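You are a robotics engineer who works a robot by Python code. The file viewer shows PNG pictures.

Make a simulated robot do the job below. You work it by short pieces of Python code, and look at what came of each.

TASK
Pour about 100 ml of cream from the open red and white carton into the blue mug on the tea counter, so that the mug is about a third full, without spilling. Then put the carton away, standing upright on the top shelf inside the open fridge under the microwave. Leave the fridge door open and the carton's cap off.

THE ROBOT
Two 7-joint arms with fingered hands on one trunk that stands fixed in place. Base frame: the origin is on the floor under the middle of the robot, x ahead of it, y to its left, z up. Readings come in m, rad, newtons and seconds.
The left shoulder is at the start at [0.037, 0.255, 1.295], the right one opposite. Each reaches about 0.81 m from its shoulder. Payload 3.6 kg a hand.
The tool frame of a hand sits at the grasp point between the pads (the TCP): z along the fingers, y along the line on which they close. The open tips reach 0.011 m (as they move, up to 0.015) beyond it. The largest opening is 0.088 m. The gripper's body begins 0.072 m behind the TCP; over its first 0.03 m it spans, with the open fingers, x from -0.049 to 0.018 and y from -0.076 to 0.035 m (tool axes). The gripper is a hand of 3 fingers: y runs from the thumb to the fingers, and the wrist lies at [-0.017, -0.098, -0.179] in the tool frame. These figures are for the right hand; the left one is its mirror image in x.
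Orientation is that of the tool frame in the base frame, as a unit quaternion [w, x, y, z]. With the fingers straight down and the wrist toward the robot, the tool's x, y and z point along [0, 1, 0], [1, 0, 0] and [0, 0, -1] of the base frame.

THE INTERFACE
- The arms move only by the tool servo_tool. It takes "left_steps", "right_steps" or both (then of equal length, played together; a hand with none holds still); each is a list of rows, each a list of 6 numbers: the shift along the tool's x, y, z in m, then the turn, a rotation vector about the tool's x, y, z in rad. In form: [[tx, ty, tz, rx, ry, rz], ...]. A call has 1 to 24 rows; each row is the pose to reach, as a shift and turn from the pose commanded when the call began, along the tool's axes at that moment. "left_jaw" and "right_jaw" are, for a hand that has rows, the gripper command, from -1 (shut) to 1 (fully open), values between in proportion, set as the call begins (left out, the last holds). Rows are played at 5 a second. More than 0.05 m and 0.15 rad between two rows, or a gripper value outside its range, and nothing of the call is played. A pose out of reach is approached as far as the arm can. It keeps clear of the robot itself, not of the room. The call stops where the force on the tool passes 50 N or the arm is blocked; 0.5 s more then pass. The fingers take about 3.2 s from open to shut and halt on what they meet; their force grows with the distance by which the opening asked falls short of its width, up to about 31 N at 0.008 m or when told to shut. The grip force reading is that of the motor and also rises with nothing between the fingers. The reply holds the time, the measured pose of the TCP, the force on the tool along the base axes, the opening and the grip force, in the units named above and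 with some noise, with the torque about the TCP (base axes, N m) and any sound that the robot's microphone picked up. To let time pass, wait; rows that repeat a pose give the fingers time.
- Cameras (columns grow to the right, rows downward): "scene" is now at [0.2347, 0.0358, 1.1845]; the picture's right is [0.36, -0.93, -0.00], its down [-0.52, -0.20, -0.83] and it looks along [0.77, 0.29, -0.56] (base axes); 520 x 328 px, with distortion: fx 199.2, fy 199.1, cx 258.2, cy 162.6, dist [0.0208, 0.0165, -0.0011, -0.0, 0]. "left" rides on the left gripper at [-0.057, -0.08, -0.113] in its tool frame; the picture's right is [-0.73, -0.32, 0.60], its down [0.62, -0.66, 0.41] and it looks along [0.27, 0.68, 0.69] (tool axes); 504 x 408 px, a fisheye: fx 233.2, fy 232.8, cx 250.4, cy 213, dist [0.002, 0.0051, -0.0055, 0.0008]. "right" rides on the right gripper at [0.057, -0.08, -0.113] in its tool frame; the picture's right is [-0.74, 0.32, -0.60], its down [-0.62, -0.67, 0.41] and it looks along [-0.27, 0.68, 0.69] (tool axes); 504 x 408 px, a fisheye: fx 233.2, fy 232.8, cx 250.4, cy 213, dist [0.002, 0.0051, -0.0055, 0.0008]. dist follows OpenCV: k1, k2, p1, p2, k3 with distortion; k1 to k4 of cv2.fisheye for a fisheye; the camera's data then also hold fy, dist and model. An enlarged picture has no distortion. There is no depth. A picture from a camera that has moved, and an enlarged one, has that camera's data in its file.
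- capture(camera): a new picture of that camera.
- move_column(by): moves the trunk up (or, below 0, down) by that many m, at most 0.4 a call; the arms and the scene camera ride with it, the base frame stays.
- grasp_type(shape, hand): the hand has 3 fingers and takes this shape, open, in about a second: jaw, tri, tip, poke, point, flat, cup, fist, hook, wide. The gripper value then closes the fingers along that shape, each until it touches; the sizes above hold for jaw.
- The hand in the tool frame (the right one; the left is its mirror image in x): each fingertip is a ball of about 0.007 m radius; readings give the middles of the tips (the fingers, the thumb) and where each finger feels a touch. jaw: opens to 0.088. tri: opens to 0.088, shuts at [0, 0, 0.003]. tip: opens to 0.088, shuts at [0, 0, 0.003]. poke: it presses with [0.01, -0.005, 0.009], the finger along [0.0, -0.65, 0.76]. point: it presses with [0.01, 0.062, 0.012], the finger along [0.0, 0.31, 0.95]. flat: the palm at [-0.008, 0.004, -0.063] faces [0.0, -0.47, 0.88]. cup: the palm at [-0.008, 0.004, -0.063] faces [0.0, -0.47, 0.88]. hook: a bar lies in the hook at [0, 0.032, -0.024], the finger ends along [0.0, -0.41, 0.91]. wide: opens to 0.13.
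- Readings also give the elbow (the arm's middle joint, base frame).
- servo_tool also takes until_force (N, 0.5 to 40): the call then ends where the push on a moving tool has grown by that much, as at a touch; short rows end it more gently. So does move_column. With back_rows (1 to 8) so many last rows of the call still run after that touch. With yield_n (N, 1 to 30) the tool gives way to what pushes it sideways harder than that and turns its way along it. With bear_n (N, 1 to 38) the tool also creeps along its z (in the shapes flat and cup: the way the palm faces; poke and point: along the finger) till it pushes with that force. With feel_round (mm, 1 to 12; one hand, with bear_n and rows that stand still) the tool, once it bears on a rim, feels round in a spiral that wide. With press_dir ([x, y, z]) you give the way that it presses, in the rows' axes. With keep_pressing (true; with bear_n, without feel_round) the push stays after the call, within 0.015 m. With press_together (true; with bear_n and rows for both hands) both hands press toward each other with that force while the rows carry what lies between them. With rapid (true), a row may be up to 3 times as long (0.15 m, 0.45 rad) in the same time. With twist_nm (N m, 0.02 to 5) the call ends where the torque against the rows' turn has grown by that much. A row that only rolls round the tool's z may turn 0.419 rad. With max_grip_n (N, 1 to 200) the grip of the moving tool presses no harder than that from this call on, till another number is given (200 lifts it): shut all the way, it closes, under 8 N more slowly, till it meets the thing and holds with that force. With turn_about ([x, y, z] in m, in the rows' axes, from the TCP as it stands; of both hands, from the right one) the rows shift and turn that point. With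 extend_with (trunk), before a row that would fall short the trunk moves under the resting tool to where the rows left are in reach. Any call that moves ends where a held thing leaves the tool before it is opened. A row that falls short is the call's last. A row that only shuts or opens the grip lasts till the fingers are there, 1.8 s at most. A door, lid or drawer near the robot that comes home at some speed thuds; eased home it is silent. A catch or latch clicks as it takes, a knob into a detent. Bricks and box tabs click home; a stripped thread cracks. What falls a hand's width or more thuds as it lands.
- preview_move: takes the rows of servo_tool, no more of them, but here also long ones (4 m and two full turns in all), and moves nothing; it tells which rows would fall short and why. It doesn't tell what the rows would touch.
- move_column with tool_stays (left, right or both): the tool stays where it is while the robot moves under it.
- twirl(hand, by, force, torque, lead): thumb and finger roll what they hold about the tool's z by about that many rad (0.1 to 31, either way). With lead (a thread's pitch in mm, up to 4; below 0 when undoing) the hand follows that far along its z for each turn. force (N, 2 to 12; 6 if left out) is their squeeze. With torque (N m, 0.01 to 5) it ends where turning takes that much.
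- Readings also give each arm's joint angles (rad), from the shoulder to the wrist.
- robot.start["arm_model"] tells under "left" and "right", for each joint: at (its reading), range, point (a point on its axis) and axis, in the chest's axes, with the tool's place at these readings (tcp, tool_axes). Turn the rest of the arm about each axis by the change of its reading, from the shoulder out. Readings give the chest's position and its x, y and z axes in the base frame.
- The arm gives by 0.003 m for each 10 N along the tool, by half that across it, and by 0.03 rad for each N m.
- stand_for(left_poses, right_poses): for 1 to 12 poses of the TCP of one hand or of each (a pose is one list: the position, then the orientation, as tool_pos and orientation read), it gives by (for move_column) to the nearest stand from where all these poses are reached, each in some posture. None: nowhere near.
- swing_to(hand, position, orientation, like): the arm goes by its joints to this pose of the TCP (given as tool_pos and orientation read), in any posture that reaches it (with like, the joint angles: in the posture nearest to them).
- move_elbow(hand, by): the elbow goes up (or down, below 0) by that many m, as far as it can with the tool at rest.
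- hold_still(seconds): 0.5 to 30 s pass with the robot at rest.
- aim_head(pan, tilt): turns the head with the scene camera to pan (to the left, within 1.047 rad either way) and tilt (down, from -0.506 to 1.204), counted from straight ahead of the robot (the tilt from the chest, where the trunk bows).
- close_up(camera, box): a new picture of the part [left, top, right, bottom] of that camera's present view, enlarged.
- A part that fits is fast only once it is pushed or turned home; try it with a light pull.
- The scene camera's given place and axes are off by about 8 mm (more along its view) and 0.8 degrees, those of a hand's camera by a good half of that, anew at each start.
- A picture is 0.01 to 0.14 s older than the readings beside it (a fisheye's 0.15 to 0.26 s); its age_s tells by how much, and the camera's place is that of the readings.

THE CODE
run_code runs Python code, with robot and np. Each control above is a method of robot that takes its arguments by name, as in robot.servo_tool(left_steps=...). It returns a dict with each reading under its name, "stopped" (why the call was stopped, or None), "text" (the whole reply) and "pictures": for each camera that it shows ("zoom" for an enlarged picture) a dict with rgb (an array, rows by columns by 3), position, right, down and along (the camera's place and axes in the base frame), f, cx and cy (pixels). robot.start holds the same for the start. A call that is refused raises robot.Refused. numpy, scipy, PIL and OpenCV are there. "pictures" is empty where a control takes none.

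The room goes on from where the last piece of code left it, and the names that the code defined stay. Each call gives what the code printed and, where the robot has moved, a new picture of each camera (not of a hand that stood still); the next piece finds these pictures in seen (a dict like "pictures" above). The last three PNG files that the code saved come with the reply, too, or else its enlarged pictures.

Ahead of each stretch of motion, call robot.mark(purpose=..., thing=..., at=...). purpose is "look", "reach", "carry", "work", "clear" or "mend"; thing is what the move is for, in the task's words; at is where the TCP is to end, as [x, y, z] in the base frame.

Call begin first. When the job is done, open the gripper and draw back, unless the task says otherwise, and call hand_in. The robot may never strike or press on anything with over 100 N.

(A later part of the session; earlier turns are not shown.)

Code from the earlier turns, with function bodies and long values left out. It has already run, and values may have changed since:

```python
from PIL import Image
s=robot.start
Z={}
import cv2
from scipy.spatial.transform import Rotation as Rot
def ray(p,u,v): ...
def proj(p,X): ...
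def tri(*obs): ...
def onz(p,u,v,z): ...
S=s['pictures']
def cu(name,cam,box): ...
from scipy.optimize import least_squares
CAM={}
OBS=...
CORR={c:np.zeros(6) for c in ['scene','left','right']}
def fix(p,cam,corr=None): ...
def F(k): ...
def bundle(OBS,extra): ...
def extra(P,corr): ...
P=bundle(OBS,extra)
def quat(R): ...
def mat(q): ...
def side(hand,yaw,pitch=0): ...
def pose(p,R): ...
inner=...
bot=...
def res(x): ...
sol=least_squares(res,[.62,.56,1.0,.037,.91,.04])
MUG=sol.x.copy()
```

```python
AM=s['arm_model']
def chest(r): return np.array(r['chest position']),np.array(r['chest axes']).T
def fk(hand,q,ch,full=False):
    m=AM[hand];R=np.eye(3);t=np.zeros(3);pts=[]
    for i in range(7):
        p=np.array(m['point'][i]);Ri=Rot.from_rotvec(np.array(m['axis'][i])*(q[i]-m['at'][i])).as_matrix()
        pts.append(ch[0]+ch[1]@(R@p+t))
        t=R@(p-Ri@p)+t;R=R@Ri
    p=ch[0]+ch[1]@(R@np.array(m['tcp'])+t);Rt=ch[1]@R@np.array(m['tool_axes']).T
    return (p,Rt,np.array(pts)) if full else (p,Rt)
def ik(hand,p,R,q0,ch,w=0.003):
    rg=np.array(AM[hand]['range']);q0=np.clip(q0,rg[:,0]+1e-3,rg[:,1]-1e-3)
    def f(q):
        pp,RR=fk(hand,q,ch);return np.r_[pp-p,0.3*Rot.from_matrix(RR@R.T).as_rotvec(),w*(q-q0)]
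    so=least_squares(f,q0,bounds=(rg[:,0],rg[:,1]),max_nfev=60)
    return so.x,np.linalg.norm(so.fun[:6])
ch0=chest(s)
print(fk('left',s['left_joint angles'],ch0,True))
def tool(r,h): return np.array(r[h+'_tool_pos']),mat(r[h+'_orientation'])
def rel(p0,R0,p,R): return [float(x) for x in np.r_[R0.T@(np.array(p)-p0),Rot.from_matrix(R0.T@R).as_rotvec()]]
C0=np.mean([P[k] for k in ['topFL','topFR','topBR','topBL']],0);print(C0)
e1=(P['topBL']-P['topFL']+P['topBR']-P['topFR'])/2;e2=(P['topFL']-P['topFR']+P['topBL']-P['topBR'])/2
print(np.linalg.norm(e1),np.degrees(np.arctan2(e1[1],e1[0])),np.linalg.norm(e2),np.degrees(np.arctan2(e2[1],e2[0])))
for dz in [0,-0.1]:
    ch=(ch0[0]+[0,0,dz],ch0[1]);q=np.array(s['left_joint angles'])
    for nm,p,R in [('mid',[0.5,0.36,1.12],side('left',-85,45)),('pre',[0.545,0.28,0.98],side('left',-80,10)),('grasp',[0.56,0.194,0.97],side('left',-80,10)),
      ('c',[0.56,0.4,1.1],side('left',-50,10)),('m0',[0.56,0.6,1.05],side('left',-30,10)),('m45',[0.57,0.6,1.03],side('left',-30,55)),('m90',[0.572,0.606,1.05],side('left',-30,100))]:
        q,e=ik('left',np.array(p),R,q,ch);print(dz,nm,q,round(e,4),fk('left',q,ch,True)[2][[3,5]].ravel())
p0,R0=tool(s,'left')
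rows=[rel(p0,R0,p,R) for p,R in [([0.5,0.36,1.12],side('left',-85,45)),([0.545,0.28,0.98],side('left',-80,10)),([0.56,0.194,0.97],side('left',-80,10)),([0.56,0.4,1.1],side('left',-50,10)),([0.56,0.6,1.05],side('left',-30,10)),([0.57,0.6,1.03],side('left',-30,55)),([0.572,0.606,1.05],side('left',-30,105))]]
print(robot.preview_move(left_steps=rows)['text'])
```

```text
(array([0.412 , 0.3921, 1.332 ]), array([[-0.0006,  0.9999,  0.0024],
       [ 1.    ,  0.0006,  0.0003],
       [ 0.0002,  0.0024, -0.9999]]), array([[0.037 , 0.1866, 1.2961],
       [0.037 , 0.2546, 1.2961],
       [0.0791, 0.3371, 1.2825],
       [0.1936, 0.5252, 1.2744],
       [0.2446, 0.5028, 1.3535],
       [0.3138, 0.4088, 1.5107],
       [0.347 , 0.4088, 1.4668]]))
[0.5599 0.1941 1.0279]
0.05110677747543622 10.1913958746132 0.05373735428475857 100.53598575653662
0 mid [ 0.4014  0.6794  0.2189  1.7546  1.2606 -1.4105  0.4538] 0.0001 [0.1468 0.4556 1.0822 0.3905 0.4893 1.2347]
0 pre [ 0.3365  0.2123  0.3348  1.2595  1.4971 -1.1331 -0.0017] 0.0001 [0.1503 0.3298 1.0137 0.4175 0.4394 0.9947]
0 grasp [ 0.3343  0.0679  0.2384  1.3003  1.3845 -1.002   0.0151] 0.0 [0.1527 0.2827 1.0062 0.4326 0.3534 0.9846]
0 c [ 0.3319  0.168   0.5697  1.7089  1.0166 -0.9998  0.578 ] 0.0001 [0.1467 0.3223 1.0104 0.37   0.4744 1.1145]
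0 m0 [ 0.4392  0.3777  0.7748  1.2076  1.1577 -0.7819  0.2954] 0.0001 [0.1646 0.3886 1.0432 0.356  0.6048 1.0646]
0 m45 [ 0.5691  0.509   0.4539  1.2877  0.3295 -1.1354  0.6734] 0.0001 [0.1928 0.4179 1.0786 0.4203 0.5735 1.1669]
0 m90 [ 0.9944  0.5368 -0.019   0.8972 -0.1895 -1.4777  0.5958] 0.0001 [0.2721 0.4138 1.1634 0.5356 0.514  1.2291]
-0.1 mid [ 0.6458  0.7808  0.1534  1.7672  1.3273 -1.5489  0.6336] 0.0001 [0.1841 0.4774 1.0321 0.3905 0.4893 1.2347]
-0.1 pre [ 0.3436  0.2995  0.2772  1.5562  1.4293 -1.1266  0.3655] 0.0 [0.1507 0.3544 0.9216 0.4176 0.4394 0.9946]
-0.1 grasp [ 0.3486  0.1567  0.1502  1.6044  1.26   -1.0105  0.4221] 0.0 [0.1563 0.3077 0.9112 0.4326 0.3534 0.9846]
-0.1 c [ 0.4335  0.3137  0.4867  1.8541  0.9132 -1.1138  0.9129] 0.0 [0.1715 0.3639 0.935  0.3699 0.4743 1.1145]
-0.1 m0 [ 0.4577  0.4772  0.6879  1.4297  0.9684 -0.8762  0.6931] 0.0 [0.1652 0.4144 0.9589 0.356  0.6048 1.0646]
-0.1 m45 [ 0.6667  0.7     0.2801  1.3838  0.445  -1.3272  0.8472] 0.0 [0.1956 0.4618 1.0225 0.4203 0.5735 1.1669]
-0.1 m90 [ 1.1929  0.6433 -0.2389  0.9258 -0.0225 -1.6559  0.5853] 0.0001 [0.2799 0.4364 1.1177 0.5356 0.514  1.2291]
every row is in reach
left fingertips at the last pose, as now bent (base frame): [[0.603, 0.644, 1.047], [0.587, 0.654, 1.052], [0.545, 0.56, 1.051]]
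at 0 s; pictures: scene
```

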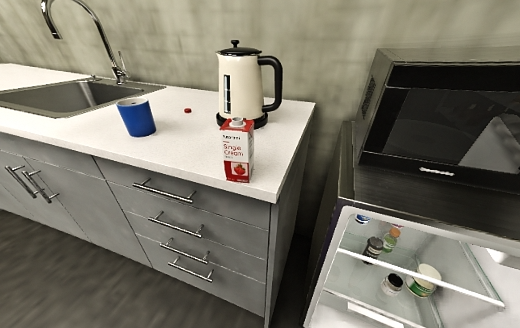

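```python
pl,Rl=tool(s,'left');pr,Rr=tool(s,'right')
for H in [np.array([0.47,0.0,1.0]),np.array([0.5,0.0,0.95])]:
    L=[rel(pl,Rl,p,R) for p,R in [([0.5,0.36,1.12],side('left',-85,45)),(H+[0,0.1,0.042],side('left',-90,15)),(H+[0,0,0.042],side('left',-90,15))]]
    Rr_=[rel(pr,Rr,p,R) for p,R in [([0.5,-0.2,1.18],side('right',90,45)),(H+[0,-0.1,0.092],side('right',90,15)),(H+[0,0,0.092],side('right',90,15))]]
    print(robot.preview_move(left_steps=L,right_steps=Rr_)['text'])
for yaw in [-50,-30,-10]:
    rows=[rel(pl,Rl,p,R) for p,R in [([0.5,0.36,1.12],side('left',-85,45)),([0.545,0.28,0.96],side('left',-80,15)),([0.56,0.194,0.948],side('left',-80,15)),([0.56,0.4,1.05],side('left',-50,15))]]
    d=np.array([np.cos(np.radians(yaw)),np.sin(np.radians(yaw)),0]);M=np.array([MUG[0],MUG[1],0])
    rows+=[rel(pl,Rl,M-0.1*d+[0,0,z],side('left',yaw,15+t)) for z,t in [(0.98,20),(1.0,55),(1.03,80),(1.06,100)]]
    print(yaw,robot.preview_move(left_steps=rows)['text'])
# fridge
for k,u,v,z in [('sc_fr',116,157,0.511),('sc_fr',449,259,0.511),('r_f',476,267,0.845),('r_f',197,98,0.845),('r_f',471,292,0.845),('r_f',474,500,0.845),('r_f',446,500,0.845),('r_f',450,292,0.845)]:
    print(k,u,v,onz(F(k),u,v,z))
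```

```text
every row is in reach
left fingertips at the last pose, as now bent (base frame): [[0.52, -0.007, 1.053], [0.52, -0.002, 1.034], [0.418, -0.003, 1.044]]
right fingertips at the last pose, as now bent (base frame): [[0.519, 0.003, 1.103], [0.519, -0.002, 1.083], [0.417, -0.001, 1.093]]
every row is in reach
left fingertips at the last pose, as now bent (base frame): [[0.55, -0.007, 1.003], [0.55, -0.002, 0.984], [0.448, -0.003, 0.994]]
right fingertips at the last pose, as now bent (base frame): [[0.549, 0.004, 1.053], [0.549, -0.002, 1.033], [0.447, -0.001, 1.043]]
-50 left hand would fall short: row 5, 6 (row 5: the arm is stretched; short by 0.018 m and 0.017 rad; another posture of the arm reaches the last pose; with extend_with the robot looks for a place from which the rows are in reach)
left fingertips at the last pose, as now bent (base frame): [[0.624, 0.665, 1.056], [0.612, 0.679, 1.064], [0.541, 0.606, 1.061]]
-30 every row is in reach
left fingertips at the last pose, as now bent (base frame): [[0.59, 0.652, 1.055], [0.574, 0.661, 1.064], [0.532, 0.568, 1.061]]
-10 every row is in reach
left fingertips at the last pose, as now bent (base frame): [[0.562, 0.628, 1.055], [0.544, 0.631, 1.064], [0.536, 0.529, 1.061]]
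sc_fr 116 157 [ 0.7423 -0.0912  0.511 ]
sc_fr 449 259 [ 0.746  -0.5221  0.511 ]
r_f 476 267 [ 0.6435 -0.566   0.845 ]
r_f 197 98 [ 0.6385 -0.0251  0.845 ]
r_f 471 292 [ 0.6064 -0.5636  0.845 ]
r_f 474 500 [ 0.3991 -0.6268  0.845 ]
r_f 446 500 [ 0.3912 -0.577   0.845 ]
r_f 450 292 [ 0.5912 -0.5187  0.845 ]
at 0 s; pictures: scene
```

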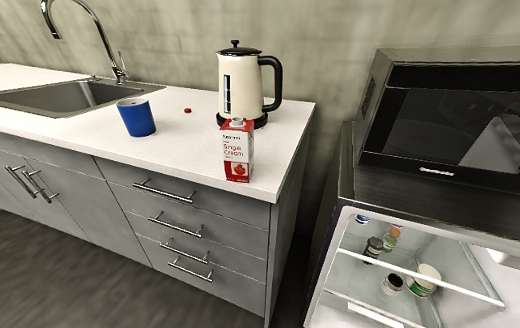

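```python
from scipy.interpolate import CubicSpline, PchipInterpolator
from scipy.spatial.transform import RotationSpline
CMD={h:tool(s,h) for h in ['left','right']}
LAST=s
def ease(n,a=0.3):
    t=(np.arange(n)+0.5)/n;v=np.minimum(1,np.minimum(t,1-t)/a) if a>0 else np.ones(n);return np.cumsum(v)/v.sum()
def path(hand,wps,n,a=0.3):
    W=[CMD[hand]]+[(np.array(p,float),R) for p,R in wps]
    d=[max(np.linalg.norm(W[i+1][0]-W[i][0])/0.05,Rot.from_matrix(W[i][1].T@W[i+1][1]).magnitude()/0.15,1e-4) for i in range(len(W)-1)]
    t=np.r_[0,np.cumsum(d)];t/=t[-1]
    u=np.clip(ease(n,a),0,1)
    pp=(CubicSpline(t,[w[0] for w in W],bc_type='natural'))(u)
    RR=RotationSpline(t,Rot.from_matrix([w[1] for w in W]))(u).as_matrix()
    return list(zip(pp,RR))
def rows_of(hand,poses): return [rel(*CMD[hand],p,R) for p,R in poses]
def maxstep(hand,poses):
    W=[CMD[hand]]+list(poses)
    return max(np.linalg.norm(W[i+1][0]-W[i][0]) for i in range(len(poses))),max(Rot.from_matrix(W[i][1].T@W[i+1][1]).magnitude() for i in range(len(poses)))
def go(left=None,right=None,show=True,**kw):
    global LAST
    a={}
    if left: a['left_steps']=rows_of('left',left)
    if right: a['right_steps']=rows_of('right',right)
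    r=robot.servo_tool(**a,**kw);LAST=r
    for h,ps in [('left',left),('right',right)]:
        if ps:
            p,R=tool(r,h)
            if r['stopped'] or np.linalg.norm(p-ps[-1][0])>0.008: CMD[h]=(p,R);print('!!',h,r['stopped'],p-ps[-1][0])
            else: CMD[h]=(np.array(ps[-1][0]),ps[-1][1])
    if show: print(r['text'])
    return r
YAW=-79.6;Rg=side('left',YAW,15)
fh=np.array([np.cos(np.radians(YAW)),np.sin(np.radians(YAW)),0])
G=np.array([C0[0],C0[1],0.9495])
pre=G-0.075*fh+[0,0,0.012]
ps=path('left',[([0.505,0.345,1.08],side('left',-83,38)),(pre,Rg)],18)
print(maxstep('left',ps));pv=robot.preview_move(left_steps=rows_of('left',ps));print(pv['text'])
if 'every row' in pv['text']:
    robot.mark(purpose='reach',thing='the cream carton',at=G.tolist())
    r=go(left=ps+[ps[-1]]*4)
```

```text
(np.float64(0.0353863744039064), 0.1095320687034056)
every row is in reach
left fingertips at the last pose, as now bent (base frame): [[0.596, 0.27, 0.973], [0.595, 0.275, 0.953], [0.495, 0.256, 0.963]]
time_s: 5.2
left_tool_pos: [0.5449, 0.2665, 0.9639]
left_orientation: [0.467, 0.508, 0.611, -0.389]
left_wrist_force: [-0.2, 0.0, 0.1]
left_mean force: [-0.11, 0.06, 0.31]
left_wrist_torque: [-0.01, -0.02, 0.0]
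left_finger_gap: 0.0875
left_gripper_force: 0.1
left_shape: jaw
left_fingertips: [[-0.0105, 0.0508, 0.0039], [0.0098, 0.0506, 0.003], [-0.0005, -0.0509, 0.0011]]
left_joint angles: [0.264, 0.422, 0.0, 1.335, 1.698, -0.841, 0.031]
left_elbow: [0.1272, 0.3824, 1.0239]
right_tool_pos: [0.5663, -0.0923, 1.267]
right_orientation: [0.0, 0.707, 0.707, -0.001]
right_wrist_force: [-0.5, -0.7, 0.1]
right_mean force: [-0.04, -0.1, 0.0]
right_wrist_torque: [0.04, 0.0, 0.01]
right_finger_gap: 0.0876
right_gripper_force: 0.0
right_shape: jaw
right_fingertips: [[0.0099, 0.0511, 0.0034], [-0.0096, 0.0507, 0.0028], [-0.0002, -0.0512, 0.0006]]
right_joint angles: [1.531, 0.276, -0.925, 1.52, 0.82, -1.843, 0.897]
right_elbow: [0.3443, -0.3164, 1.2883]
left joints allow a turn about the tool's z of: [0.873, -2.269]
trunk travel left (down, up): [-0.437, 0.32]
chest position: [0.021, 0.0008, 1.2957]
chest axes: [[0.9988, 0.0, -0.0484], [0.0, 1.0, -0.0006], [0.0484, 0.0006, 0.9988]]
head pan, tilt: [0.363, 0.592]
at 5 s; pictures: scene, left
```

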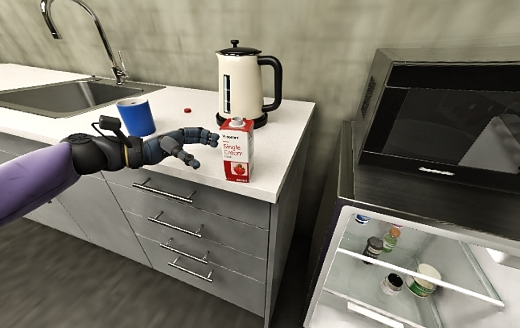

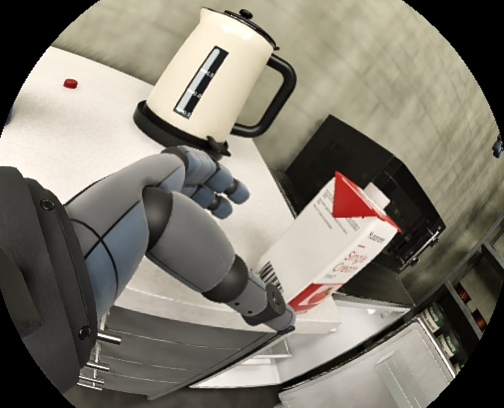

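```python
def cu(name,cam,box):
    Z[name]=robot.close_up(camera=cam,box=box)['pictures']['zoom'];CAM[name]=cam;return Z[name]
def overlay(k,pts=[],lines=[],sc=2,fn=None):
    p=F(k);im=cv2.resize(np.ascontiguousarray(p['rgb']),None,fx=sc,fy=sc,interpolation=cv2.INTER_CUBIC)
    for L in lines:
        uv=(proj(p,np.array(L))+0.5)*sc-0.5
        cv2.polylines(im,[np.round(uv*16).astype(np.int32)],False,(0,255,0),1,cv2.LINE_AA,4)
    for X in pts:
        u,v=(proj(p,X)[0]+0.5)*sc-0.5
        if abs(u)<1e4 and abs(v)<1e4: cv2.drawMarker(im,(int(round(u)),int(round(v))),(0,255,255),cv2.MARKER_CROSS,10,1)
    Image.fromarray(im).save(fn or k+'.png')
cu('l2_c','left',[250,165,410,320]);cu('l2_k','left',[55,5,300,160]);cu('sc2','scene',[130,105,275,200])
pl,Rl=tool(r,'left')
tips=[pl+Rl@np.array(t) for t in r['left_fingertips']]
overlay('l2_c',list(P.values())+tips);overlay('l2_k',list(P.values())+tips);overlay('sc2',list(P.values())+tips)
```

```text
at 5 s; pictures: l2_c.png, l2_k.png, sc2.png
```

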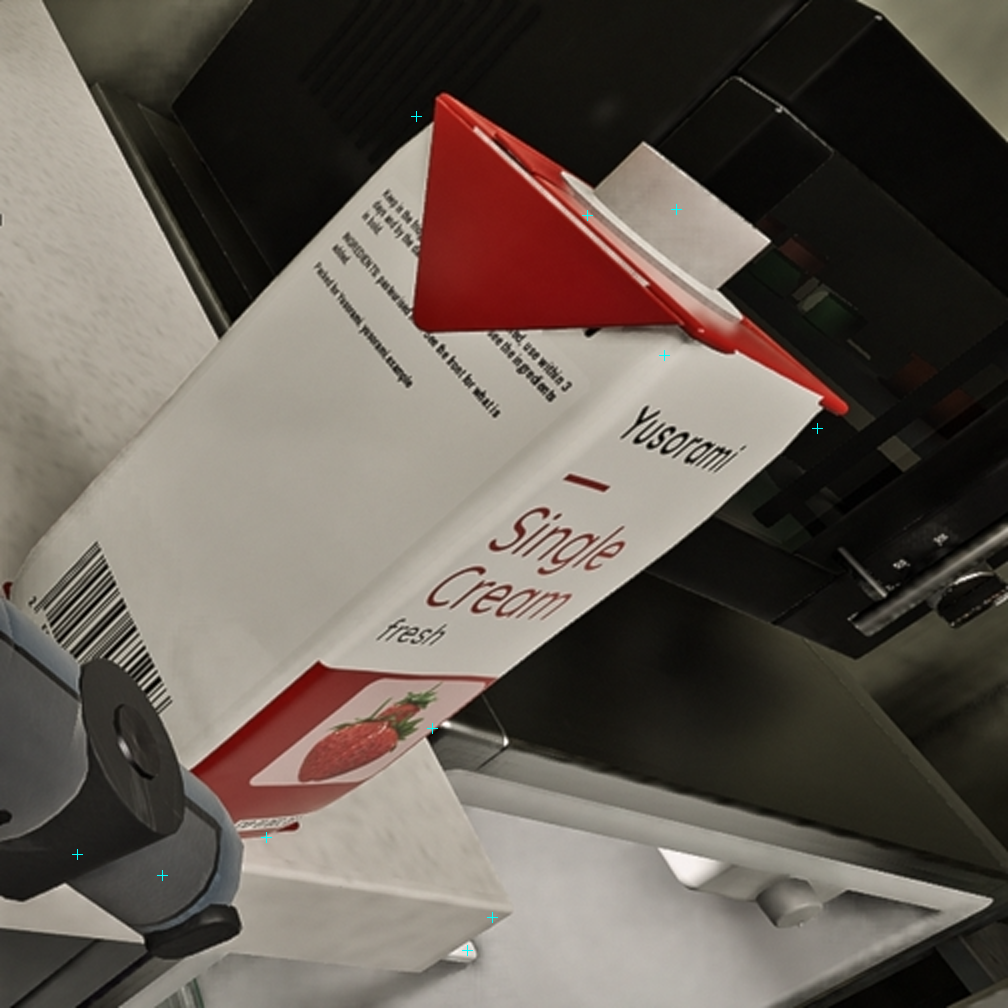

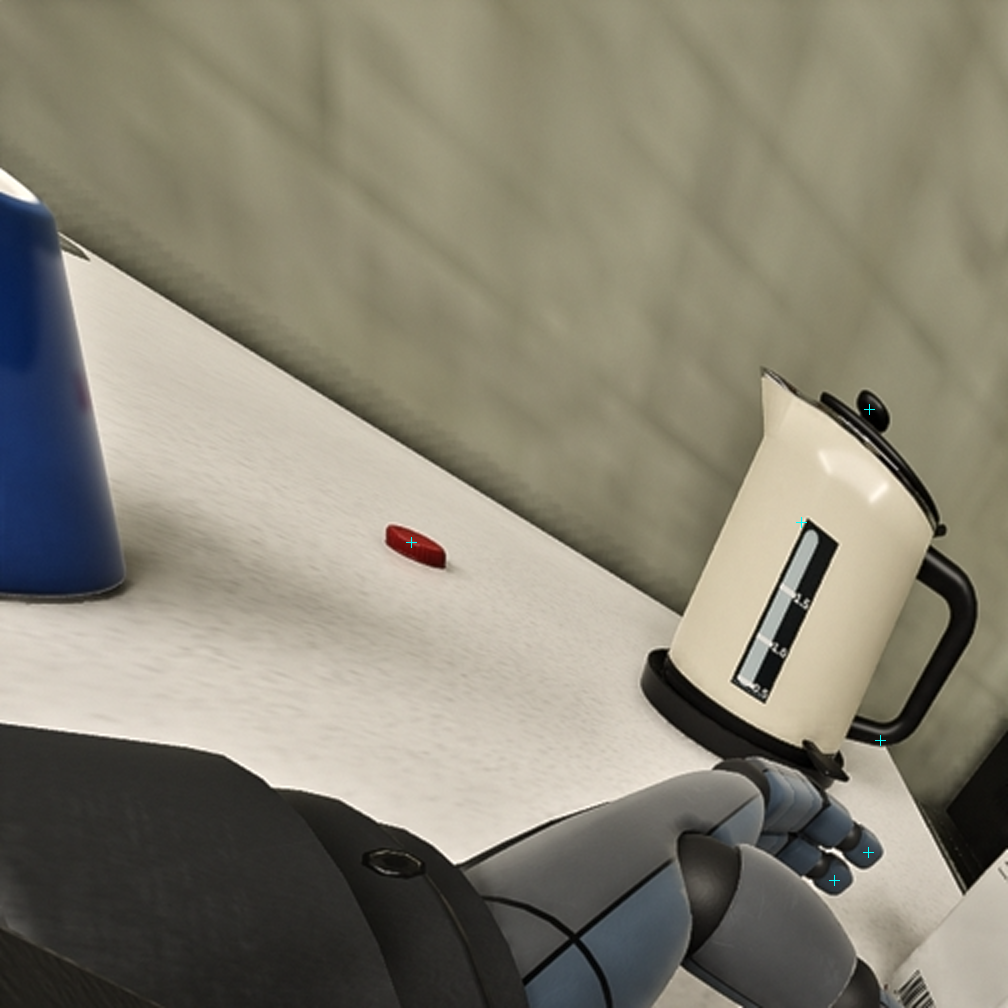

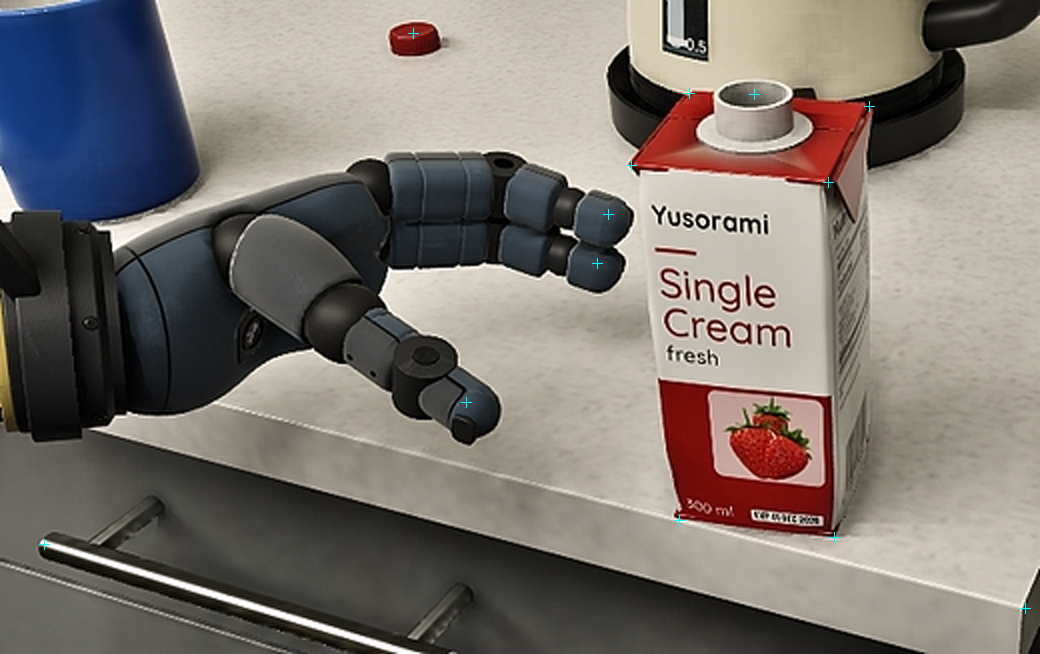

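```python
for n,(k,u,v) in {'topBL':('l2_c',443,95),'topFL':('l2_c',698,334),'topFR':('l2_c',846,408),'spout':('l2_c',707,191),'botFR':('l2_c',298,828),'cFR':('l2_c',512,912),'frTL':('l2_c',445,725),'shR':('l2_c',476,950),
  'gaugeTL':('l2_k',807,519),'knob':('l2_k',876,408),'cap':('l2_k',415,540)}.items(): OBS[n].append((k,u/2-0.25,v/2-0.25))
KNOWN=[('l2_k',867/2,850/2,tips[0]),('l2_k',835/2,877/2,tips[1]),('sc2',608/2,217/2,tips[0]),('sc2',599/2,265/2,tips[1]),('sc2',469/2,407/2,tips[2])]
def extra2(P,corr):
    r=extra(P,corr)
    for k,u,v,X in KNOWN:
        o,d=ray(fix(Z[k],CAM[k],corr),u,v);w=X-o;r+=list((w-d*(w@d))/0.0015)
    return r
P=bundle(OBS,extra2)
C0=np.mean([P[k] for k in ['topFL','topFR','topBR','topBL']],0);print(C0)
e1=(P['topBL']-P['topFL']+P['topBR']-P['topFR'])/2;e2=(P['topFL']-P['topFR']+P['topBL']-P['topBR'])/2
print(np.linalg.norm(e1),np.degrees(np.arctan2(e1[1],e1[0])),np.linalg.norm(e2),np.degrees(np.arctan2(e2[1],e2[0])))
sol=least_squares(res,[.62,.56,1.0,.037,.91,.04]);print(sol.x,np.abs(sol.fun).max());MUG=sol.x.copy()
h=robot.hold_still(seconds=4);print(h['text']);TARE=h
print(CMD['left'][0],quat(CMD['left'][1]))
```

```text
cost 28.83468199953093
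{'scene': array([ 0.0038, -0.0035,  0.0024, -0.0028,  0.0075, -0.0045]), 'left': array([ 0.0005,  0.0049, -0.0045,  0.0011,  0.002 ,  0.0038]), 'right': array([ 0.0002, -0.004 , -0.0045, -0.0003, -0.0007,  0.0078])}
spout [0.5584 0.1945 1.0432] [0.0004 0.0001 0.0003 0.0001]
topFL [0.5277 0.2162 1.0314] [0.0001 0.0005 0.0005 0.0001]
topFR [0.5377 0.164  1.0318] [0.0003 0.0002 0.0004 0.0004]
topBR [0.5875 0.1724 1.0318] [0.0003 0.0004 0.0003]
topBL [0.578  0.2256 1.0317] [0.0008 0.0007 0.0003 0.0004]
botFL [0.529  0.2139 0.9109] [0.0001 0.0001]
botFR [0.5376 0.1645 0.9123] [0.0005 0.0005 0.0002]
cFR [0.5292 0.1016 0.9106] [0.0003 0.0008 0.0006 0.0003]
cBR [1.1453 0.1046 0.9111] [0.0005 0.0005 0.001 ]
cap [0.8444 0.5494 0.9192] [0.0008 0.0007 0.0008 0.0007]
knob [0.8446 0.3329 1.1479] [0.0007 0.0008 0.0006 0.0006]
gaugeTL [0.7848 0.3442 1.0692] [0.0004 0.0007 0.001  0.0002]
frTL [ 0.6345 -0.0244  0.8504] [0.0011 0.0019 0.001  0.0005]
frBL [ 0.6277 -0.0407  0.0919] [0. 0.]
h1L [0.5264 0.5197 0.8093] [0.0007 0.0007]
h1R [0.5266 0.3216 0.8094] [0.0005 0.0005]
h2L [0.5265 0.5192 0.6641] [0.0012 0.0012]
h2R [0.5268 0.3214 0.6642] [0.0004 0.0004]
h3L [0.5267 0.5192 0.5204] [0.0005 0.0005]
h3R [0.5268 0.3213 0.5204] [0.0001 0.0001]
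h4L [0.5266 0.5193 0.3971] [0.0002 0.0002]
h4R [0.527  0.3211 0.3971] [0.0001 0.0001]
shR [ 0.7404 -0.5174  0.5209] [0.0014 0.002  0.0011]
[0.5577 0.1946 1.0317]
0.05084370300970828 10.111015610028213 0.0536040447832627 100.45519255068145
[0.6442 0.5628 1.0051 0.0355 0.9135 0.0373] 0.0022317668736977353
time_s: 9.2
left_tool_pos: [0.5449, 0.2665, 0.9636]
left_orientation: [0.467, 0.508, 0.611, -0.389]
left_wrist_force: [0.4, -0.1, 0.1]
left_mean force: [0.14, -0.02, -0.08]
left_wrist_torque: [-0.02, 0.01, -0.01]
left_finger_gap: 0.0875
left_gripper_force: 0.1
left_shape: jaw
left_fingertips: [[-0.0105, 0.0508, 0.0039], [0.0098, 0.0506, 0.003], [-0.0005, -0.0509, 0.0011]]
left_joint angles: [0.264, 0.422, 0.0, 1.335, 1.698, -0.841, 0.031]
left_elbow: [0.1272, 0.3824, 1.0239]
right_tool_pos: [0.5664, -0.0923, 1.2669]
right_orientation: [0.0, 0.707, 0.707, -0.001]
right_wrist_force: [0.4, -0.7, 0.1]
right_mean force: [0.14, -0.08, 0.05]
right_wrist_torque: [0.01, -0.02, -0.02]
right_finger_gap: 0.0876
right_gripper_force: 0.1
right_shape: jaw
right_fingertips: [[0.0099, 0.0511, 0.0034], [-0.0096, 0.0507, 0.0028], [-0.0002, -0.0512, 0.0006]]
right_joint angles: [1.531, 0.276, -0.925, 1.52, 0.82, -1.843, 0.897]
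right_elbow: [0.3443, -0.3164, 1.2883]
trunk travel left (down, up): [-0.437, 0.32]
chest position: [0.021, 0.0008, 1.2957]
chest axes: [[0.9988, 0.0, -0.0485], [0.0, 1.0, -0.0006], [0.0485, 0.0006, 0.9988]]
head pan, tilt: [0.363, 0.592]
[0.5464 0.2679 0.9615] [np.float64(0.4677013757066486), np.float64(0.5078331682392081), np.float64(0.6095202997336417), np.float64(-0.3896740953808042)]
at 9 s; pictures: scene
```

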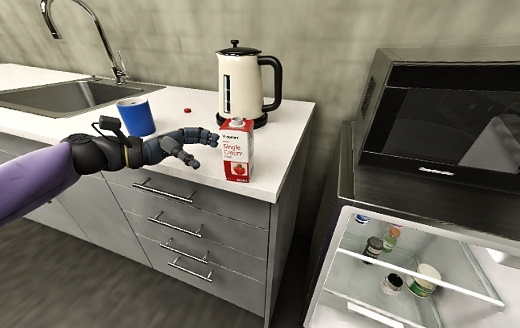

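```python
CMD={h_:tool(TARE,h_) for h_ in ['left','right']}
YAW=-79.7;Rg=side('left',YAW,15)
G=np.array([C0[0],C0[1],0.9555])-0.004*fh
robot.mark(purpose='reach',thing='the cream carton',at=G.tolist())
ps=path('left',[(G,Rg)],7);print(maxstep('left',ps))
r=go(left=ps,left_jaw=0.75,show=False)
print(r['left_tool_pos'],G,r['left_finger_gap'],r['left_wrist_force'],r['stopped'])
if not r['stopped']:
    r=go(left=[ps[-1]]*4,left_jaw=-1,max_grip_n=15)
```

```text
(np.float64(0.014177374568875035), 0.0009093191133277129)
[0.5572, 0.1974, 0.9562] [0.557  0.1985 0.9555] 0.0753 [-0.2, -0.5, 0.2] None
time_s: 13.1
left_tool_pos: [0.5569, 0.1973, 0.956]
left_orientation: [0.469, 0.507, 0.609, -0.391]
left_wrist_force: [-2.3, -1.1, -1.0]
left_mean force: [-0.09, -0.21, -0.06]
left_wrist_torque: [0.0, 0.0, 0.0]
left_finger_gap: 0.0497
left_gripper_force: 14.7
left_shape: jaw
left_fingertips: [[-0.0098, 0.0345, 0.004], [0.0104, 0.0347, 0.0037], [-0.0007, -0.032, 0.003]]
left_touch: [[-0.0095, 0.0294, 0.0036], [0.0102, 0.0289, 0.0035], [-0.0007, -0.0274, 0.003]]
left_joint angles: [0.29, 0.318, -0.093, 1.349, 1.59, -0.735, 0.08]
left_elbow: [0.1376, 0.349, 1.0141]
right_tool_pos: [0.5663, -0.0927, 1.2669]
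right_orientation: [0.0, 0.707, 0.707, -0.001]
right_wrist_force: [-0.8, -0.5, 0.4]
right_mean force: [0.09, -0.09, -0.12]
right_wrist_torque: [0.02, -0.02, -0.03]
right_finger_gap: 0.0876
right_gripper_force: 0.1
right_shape: jaw
right_fingertips: [[0.0099, 0.0511, 0.0034], [-0.0096, 0.0507, 0.0028], [-0.0002, -0.0512, 0.0006]]
right_joint angles: [1.531, 0.276, -0.925, 1.52, 0.82, -1.843, 0.897]
right_elbow: [0.3443, -0.3164, 1.2883]
left joints allow a turn about the tool's z of: [0.873, -2.269]
trunk travel left (down, up): [-0.437, 0.32]
chest position: [0.0214, -0.0001, 1.295]
chest axes: [[0.9988, 0.0, -0.0484], [0.0, 1.0, -0.0004], [0.0484, 0.0004, 0.9988]]
head pan, tilt: [0.363, 0.592]
at 13 s; pictures: scene, left
```

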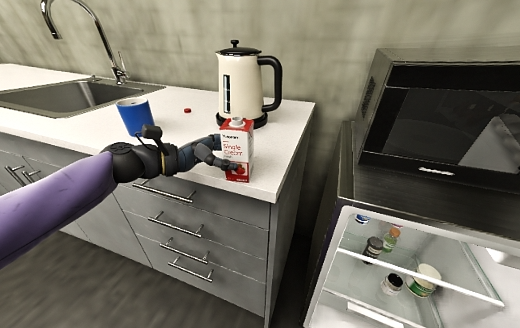

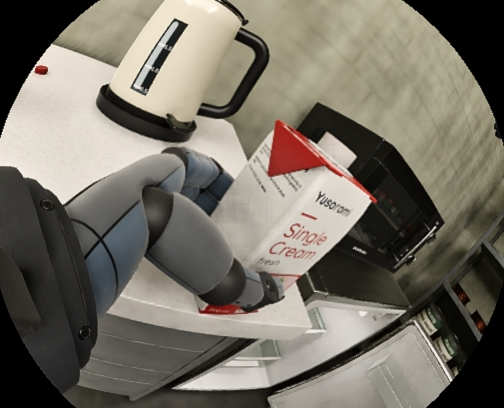

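```python
pl,Rl=tool(r,'left')
Rc0=np.stack([fh,np.cross([0,0,1],fh),[0,0,1]],1);Oc0=np.array([C0[0],C0[1],0.911])
TC={'left':(Rl.T@(Oc0-pl),Rl.T@Rc0)}
CP={k:Rc0.T@(P[k]-Oc0) for k in ['topFL','topFR','topBR','topBL','spout','botFL','botFR']};print(CP)
def carton_now(r,h):
    p,R=tool(r,h);return p+R@TC[h][0],R@TC[h][1]
def cpts(r,h):
    O,R=carton_now(r,h);return [O+R@v for v in CP.values()]
cu('l3','left',[190,110,390,320]);overlay('l3',cpts(r,'left'),sc=1.5)
LIP=np.array([0.009,0,0.132])
PSI=np.radians(-28)
def tool_for(h,O,Rc):
    R=Rc@TC[h][1].T;return O-R@TC[h][0],R
def pour_pose(th,s_=None,z_=None):
    if s_ is None: s_=float(PchipInterpolator([0,25,50,75,90,110],[-0.09,-0.05,-0.018,-0.012,-0.010,-0.007])(th))
    if z_ is None: z_=float(PchipInterpolator([0,25,50,75,90,110],[0.085,0.075,0.058,0.039,0.031,0.026])(th))
    Rc=(Rot.from_euler('z',PSI)*Rot.from_euler('y',np.radians(th))).as_matrix()
    lip=np.array([MUG[0]+s_*np.cos(PSI),MUG[1]+s_*np.sin(PSI),MUG[2]+z_])
    return tool_for('left',lip-Rc@LIP,Rc)
pp=pour_pose(0);print(pp[0])
ps=path('left',[(G+[0,0.008,0.03],Rg),([0.553,0.33,1.005],side('left',-63,15)),pp],24)
print(maxstep('left',ps));print(np.array([p for p,_ in ps]))
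pv=robot.preview_move(left_steps=rows_of('left',ps[::2]+[pour_pose(t) for t in [0,15,30,45,60,70,80,90,100]]));print(pv['text'])
if 'every row' in pv['text']:
    robot.mark(purpose='carry',thing='the cream carton',at=pp[0].tolist())
    r=go(left=ps,show=False)
    r=robot.hold_still(seconds=4);print(r['text']);W0=r
    cu('l4','left',[190,110,390,320]);overlay('l4',cpts(r,'left'),sc=1.5)
```

```text
{'topFL': array([-0.0267, -0.0256,  0.1204]), 'topFR': array([ 0.0265, -0.0252,  0.1208]), 'topBR': array([0.0272, 0.0253, 0.1208]), 'topBL': array([-0.0269,  0.0256,  0.1207]), 'spout': array([0.0002, 0.0006, 0.1322]), 'botFL': array([-0.0242, -0.0248, -0.0001]), 'botFR': array([ 0.0259, -0.0252,  0.0013])}
[0.5541 0.6103 1.0031]
(np.float64(0.03157426886204332), 0.07907678899931023)
[[0.557  0.1988 0.9574]
 [0.557  0.1998 0.963 ]
 [0.5571 0.2018 0.9722]
 [0.557  0.2056 0.9837]
 [0.5568 0.2137 0.9952]
 [0.5564 0.2281 1.0043]
 [0.5556 0.2503 1.0093]
 [0.5546 0.2793 1.0097]
 [0.5536 0.3107 1.0071]
 [0.5527 0.3421 1.0038]
 [0.5521 0.3722 1.0012]
 [0.5517 0.4009 0.9995]
 [0.5515 0.4285 0.9983]
 [0.5515 0.4551 0.9978]
 [0.5517 0.4808 0.9978]
 [0.552  0.5058 0.9982]
 [0.5523 0.5301 0.999 ]
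 [0.5528 0.5517 0.9999]
 [0.5532 0.5697 1.0008]
 [0.5535 0.5844 1.0016]
 [0.5538 0.5957 1.0023]
 [0.554  0.6038 1.0027]
 [0.5541 0.6087 1.003 ]
 [0.5541 0.6103 1.0031]]
every row is in reach
left fingertips at the last pose, as now bent (base frame): [[0.585, 0.632, 1.051], [0.569, 0.641, 1.06], [0.547, 0.578, 1.056]]
time_s: 22.8
left_tool_pos: [0.5553, 0.6099, 1.0029]
left_orientation: [0.594, 0.192, 0.767, -0.148]
left_wrist_force: [-0.4, 0.1, -3.5]
left_mean force: [-0.03, 0.03, -3.12]
left_wrist_torque: [0.01, 0.02, -0.02]
left_finger_gap: 0.0486
left_gripper_force: 14.7
left_shape: jaw
left_fingertips: [[-0.0098, 0.0345, 0.004], [0.0104, 0.0347, 0.0037], [0.0, -0.0325, 0.0017]]
left_touch: [[-0.0103, 0.0291, 0.0026], [0.0106, 0.0291, 0.0032], [0.0, -0.0271, 0.0011]]
left_joint angles: [0.237, 0.611, 0.393, 1.133, 1.518, -0.435, 0.325]
left_elbow: [0.1116, 0.4419, 1.0548]
right_tool_pos: [0.5644, -0.0912, 1.2679]
right_orientation: [0.0, 0.707, 0.707, -0.001]
right_wrist_force: [0.2, 0.4, 0.1]
right_mean force: [-0.07, -0.06, 0.15]
right_wrist_torque: [-0.02, 0.03, 0.0]
right_finger_gap: 0.0876
right_gripper_force: 0.0
right_shape: jaw
right_fingertips: [[0.0099, 0.0511, 0.0034], [-0.0096, 0.0507, 0.0028], [-0.0002, -0.0512, 0.0006]]
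right_joint angles: [1.531, 0.276, -0.925, 1.522, 0.82, -1.843, 0.897]
right_elbow: [0.3443, -0.3164, 1.2883]
trunk travel left (down, up): [-0.437, 0.32]
chest position: [0.0224, 0.0012, 1.2962]
chest axes: [[0.9988, -0.0001, -0.0486], [0.0, 1.0, -0.0013], [0.0486, 0.0013, 0.9988]]
head pan, tilt: [0.363, 0.592]
at 23 s; pictures: scene, left, l3.png, l4.png
```

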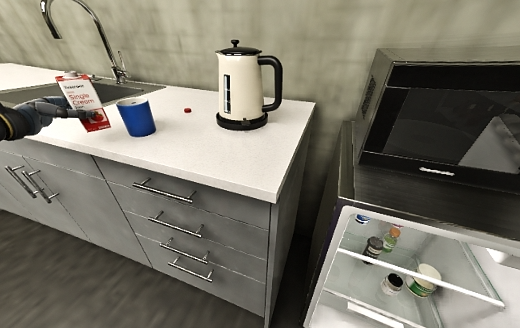

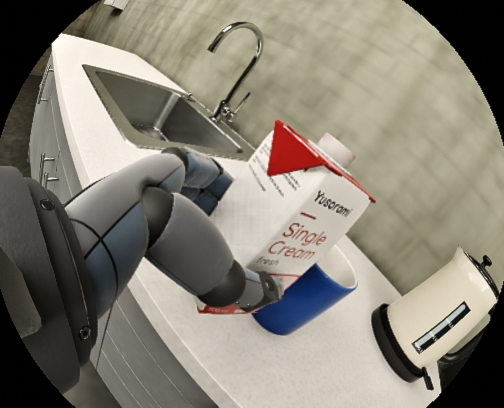

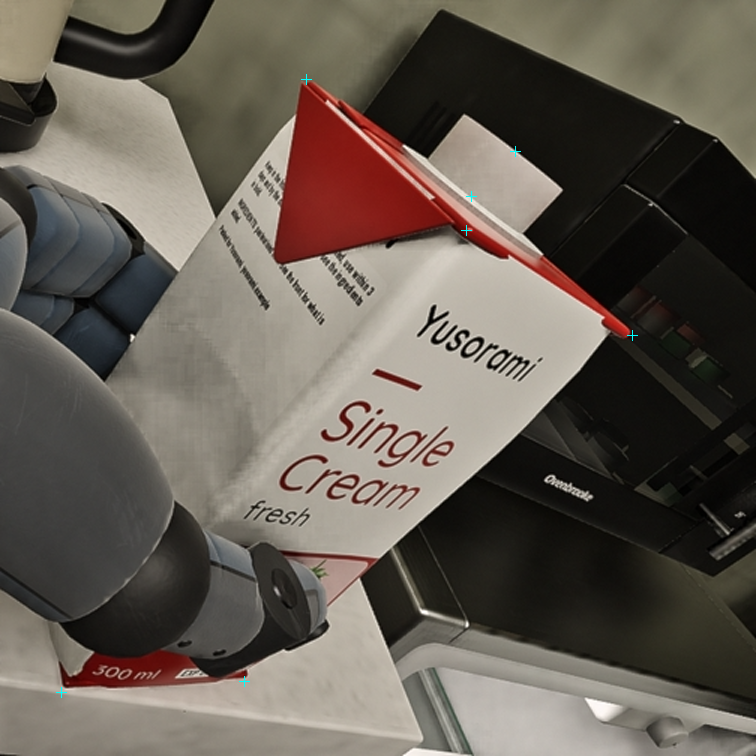

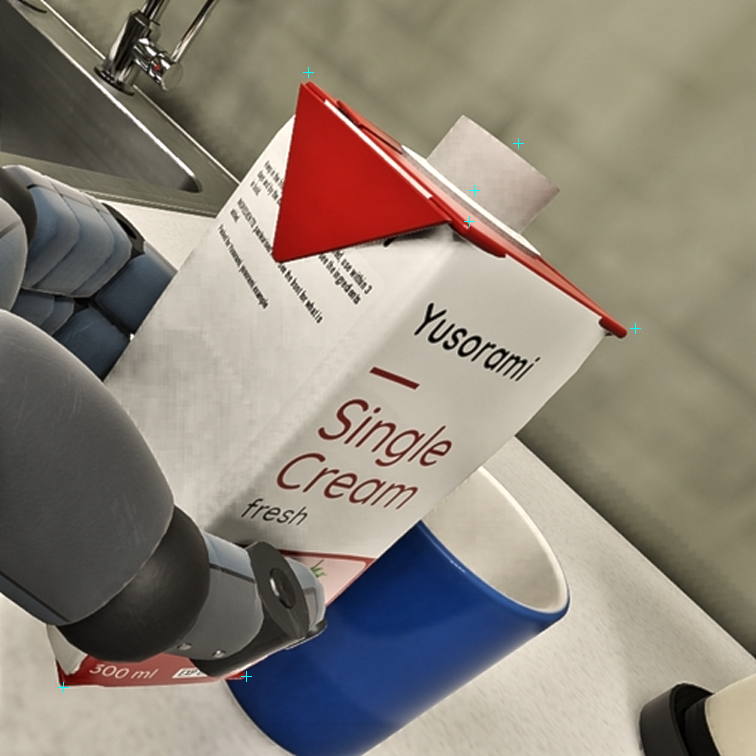

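```python
def pour_pose(th,s_=None,z_=None):
    K=[0,15,30,45,60,75,90,110]
    if s_ is None: s_=float(PchipInterpolator(K,[-0.09,-0.052,-0.023,-0.015,-0.012,-0.011,-0.010,-0.007])(th))
    if z_ is None: z_=float(PchipInterpolator(K,[0.085,0.088,0.085,0.065,0.049,0.039,0.031,0.026])(th))
    Rc=(Rot.from_euler('z',PSI)*Rot.from_euler('y',np.radians(th))).as_matrix()
    lip=np.array([MUG[0]+s_*np.cos(PSI),MUG[1]+s_*np.sin(PSI),MUG[2]+z_])
    return tool_for('left',lip-Rc@LIP,Rc)
def circ(z,r,n=73):
    t=np.linspace(0,2*np.pi,n);return np.stack([MUG[0]+r*np.cos(t),MUG[1]+r*np.sin(t),np.full(n,z)],1)
def clear(p,R):
    O,Rc=p+R@TC['left'][0],R@TC['left'][1]
    X=(np.concatenate([circ(z,0.039) for z in np.linspace(0.92,MUG[2],9)])-O)@Rc-[0,0,0.06]
    return np.linalg.norm(np.maximum(np.abs(X)-[0.027,0.026,0.061],0),axis=1).min()
print([(t,round(clear(*pour_pose(t)),4)) for t in range(0,100,5)])
ps=[pour_pose(t) for t in 40*ease(13)];print(maxstep('left',ps))
robot.mark(purpose='work',thing='pour cream from the carton into the blue mug',at=pour_pose(78)[0].tolist())
r=go(left=ps);TH=40
cu('l5','left',[235,110,450,310]);overlay('l5',cpts(r,'left'),[circ(MUG[2],MUG[3])])
cu('s5','scene',[70,55,175,145]);overlay('s5',cpts(r,'left'),[circ(MUG[2],MUG[3])])
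```

```text
[(0, np.float64(0.033)), (5, np.float64(0.0267)), (10, np.float64(0.0215)), (15, np.float64(0.0174)), (20, np.float64(0.0134)), (25, np.float64(0.0104)), (30, np.float64(0.0107)), (35, np.float64(0.012)), (40, np.float64(0.0116)), (45, np.float64(0.011)), (50, np.float64(0.011)), (55, np.float64(0.0109)), (60, np.float64(0.0109)), (65, np.float64(0.0114)), (70, np.float64(0.012)), (75, np.float64(0.0124)), (80, np.float64(0.0125)), (85, np.float64(0.0126)), (90, np.float64(0.013)), (95, np.float64(0.0129))]
(np.float64(0.004881201683659828), 0.07669615867918748)
time_s: 25.9
left_tool_pos: [0.5716, 0.6002, 1.0189]
left_orientation: [0.297, 0.23, 0.924, -0.075]
left_wrist_force: [-0.3, -0.3, -2.6]
left_wrist_torque: [-0.02, 0.04, 0.01]
left_finger_gap: 0.0486
left_gripper_force: 14.7
left_shape: jaw
left_fingertips: [[-0.0098, 0.0345, 0.004], [0.0104, 0.0347, 0.0037], [-0.0011, -0.0312, 0.0023]]
left_touch: [[-0.0095, 0.029, 0.0037], [0.0105, 0.029, 0.004], [-0.0007, -0.0266, 0.0022]]
left_joint angles: [0.438, 0.799, 0.077, 1.306, 0.55, -0.97, 1.079]
left_elbow: [0.1494, 0.4824, 1.1064]
right_tool_pos: [0.5644, -0.0912, 1.2679]
right_orientation: [0.0, 0.707, 0.707, -0.001]
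right_wrist_force: [0.3, -0.6, -1.1]
right_wrist_torque: [-0.01, 0.01, -0.01]
right_finger_gap: 0.0876
right_gripper_force: 0.1
right_shape: jaw
right_fingertips: [[0.0099, 0.0511, 0.0034], [-0.0096, 0.0507, 0.0028], [-0.0002, -0.0512, 0.0006]]
right_joint angles: [1.529, 0.278, -0.925, 1.524, 0.82, -1.843, 0.899]
right_elbow: [0.3422, -0.3168, 1.2848]
left joints allow a turn about the tool's z of: [0.524, -1.396]
trunk travel left (down, up): [-0.437, 0.32]
chest position: [0.0214, 0.0022, 1.296]
chest axes: [[0.9988, -0.0001, -0.0485], [0.0, 1.0, -0.0014], [0.0485, 0.0014, 0.9988]]
head pan, tilt: [0.363, 0.592]
at 26 s; pictures: scene, left, l5.png, s5.png
```

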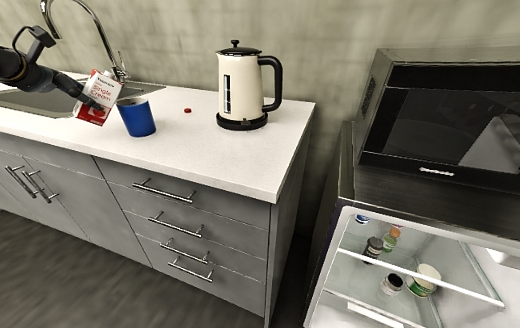

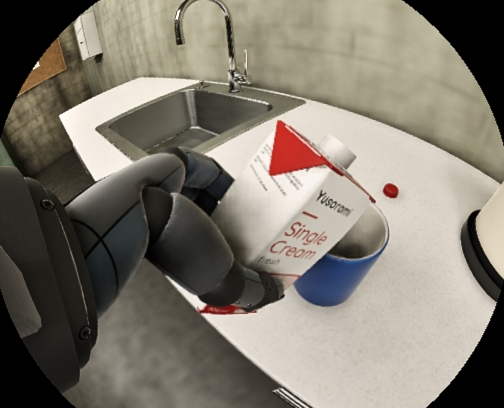

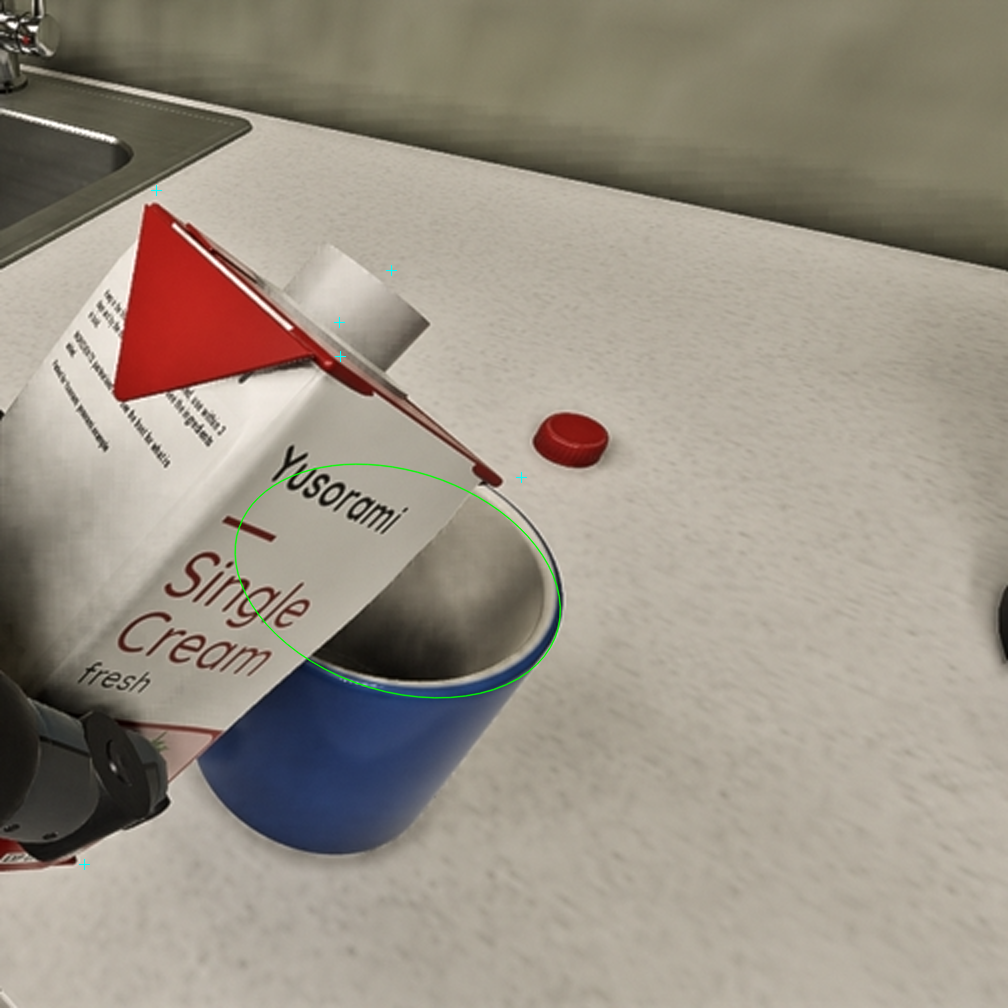

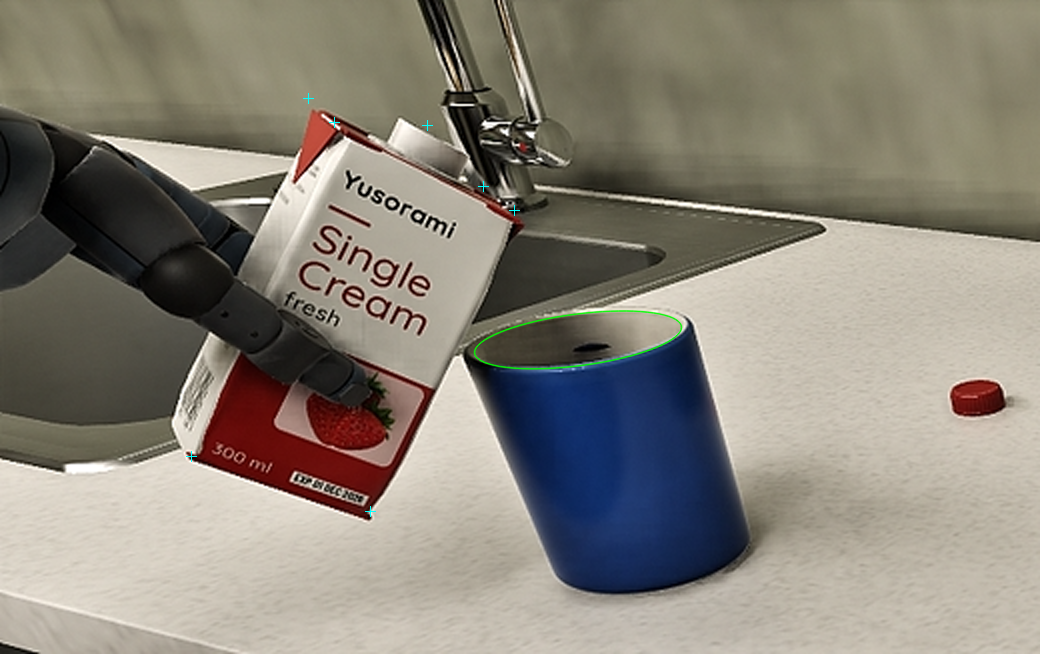

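```python
_pp=pour_pose
def pp2(th):
    p,R=_pp(th);k=np.clip((th-40)/8,0,1);return p+k*np.array([0.001,0.0015,0.004]),R
def tilt(to,n,a=0.3,show=False):
    global TH
    ps=[pp2(TH+(to-TH)*u) for u in ease(n,a)];r=go(left=ps,show=show);TH=to
    O,Rc=carton_now(r,'left')
    print('t',r['time_s'],'tilt',round(np.degrees(np.arccos(Rc[2,2])),2),'gap',r['left_finger_gap'],'F',r['left_wrist_force'],r['stopped'],[l for l in r['text'].split('\n') if 'sound' in l or 'hear' in l])
    return r
r=tilt(62,11)
cu('l6','left',[280,115,430,290]);cu('s6','scene',[80,60,170,140])
```

```text
t 28.3 tilt 61.72 gap 0.0483 F [0.5, 0.2, -2.1] None []
at 28 s; pictures: scene, left, 105_zoom.png, 106_zoom.png
```

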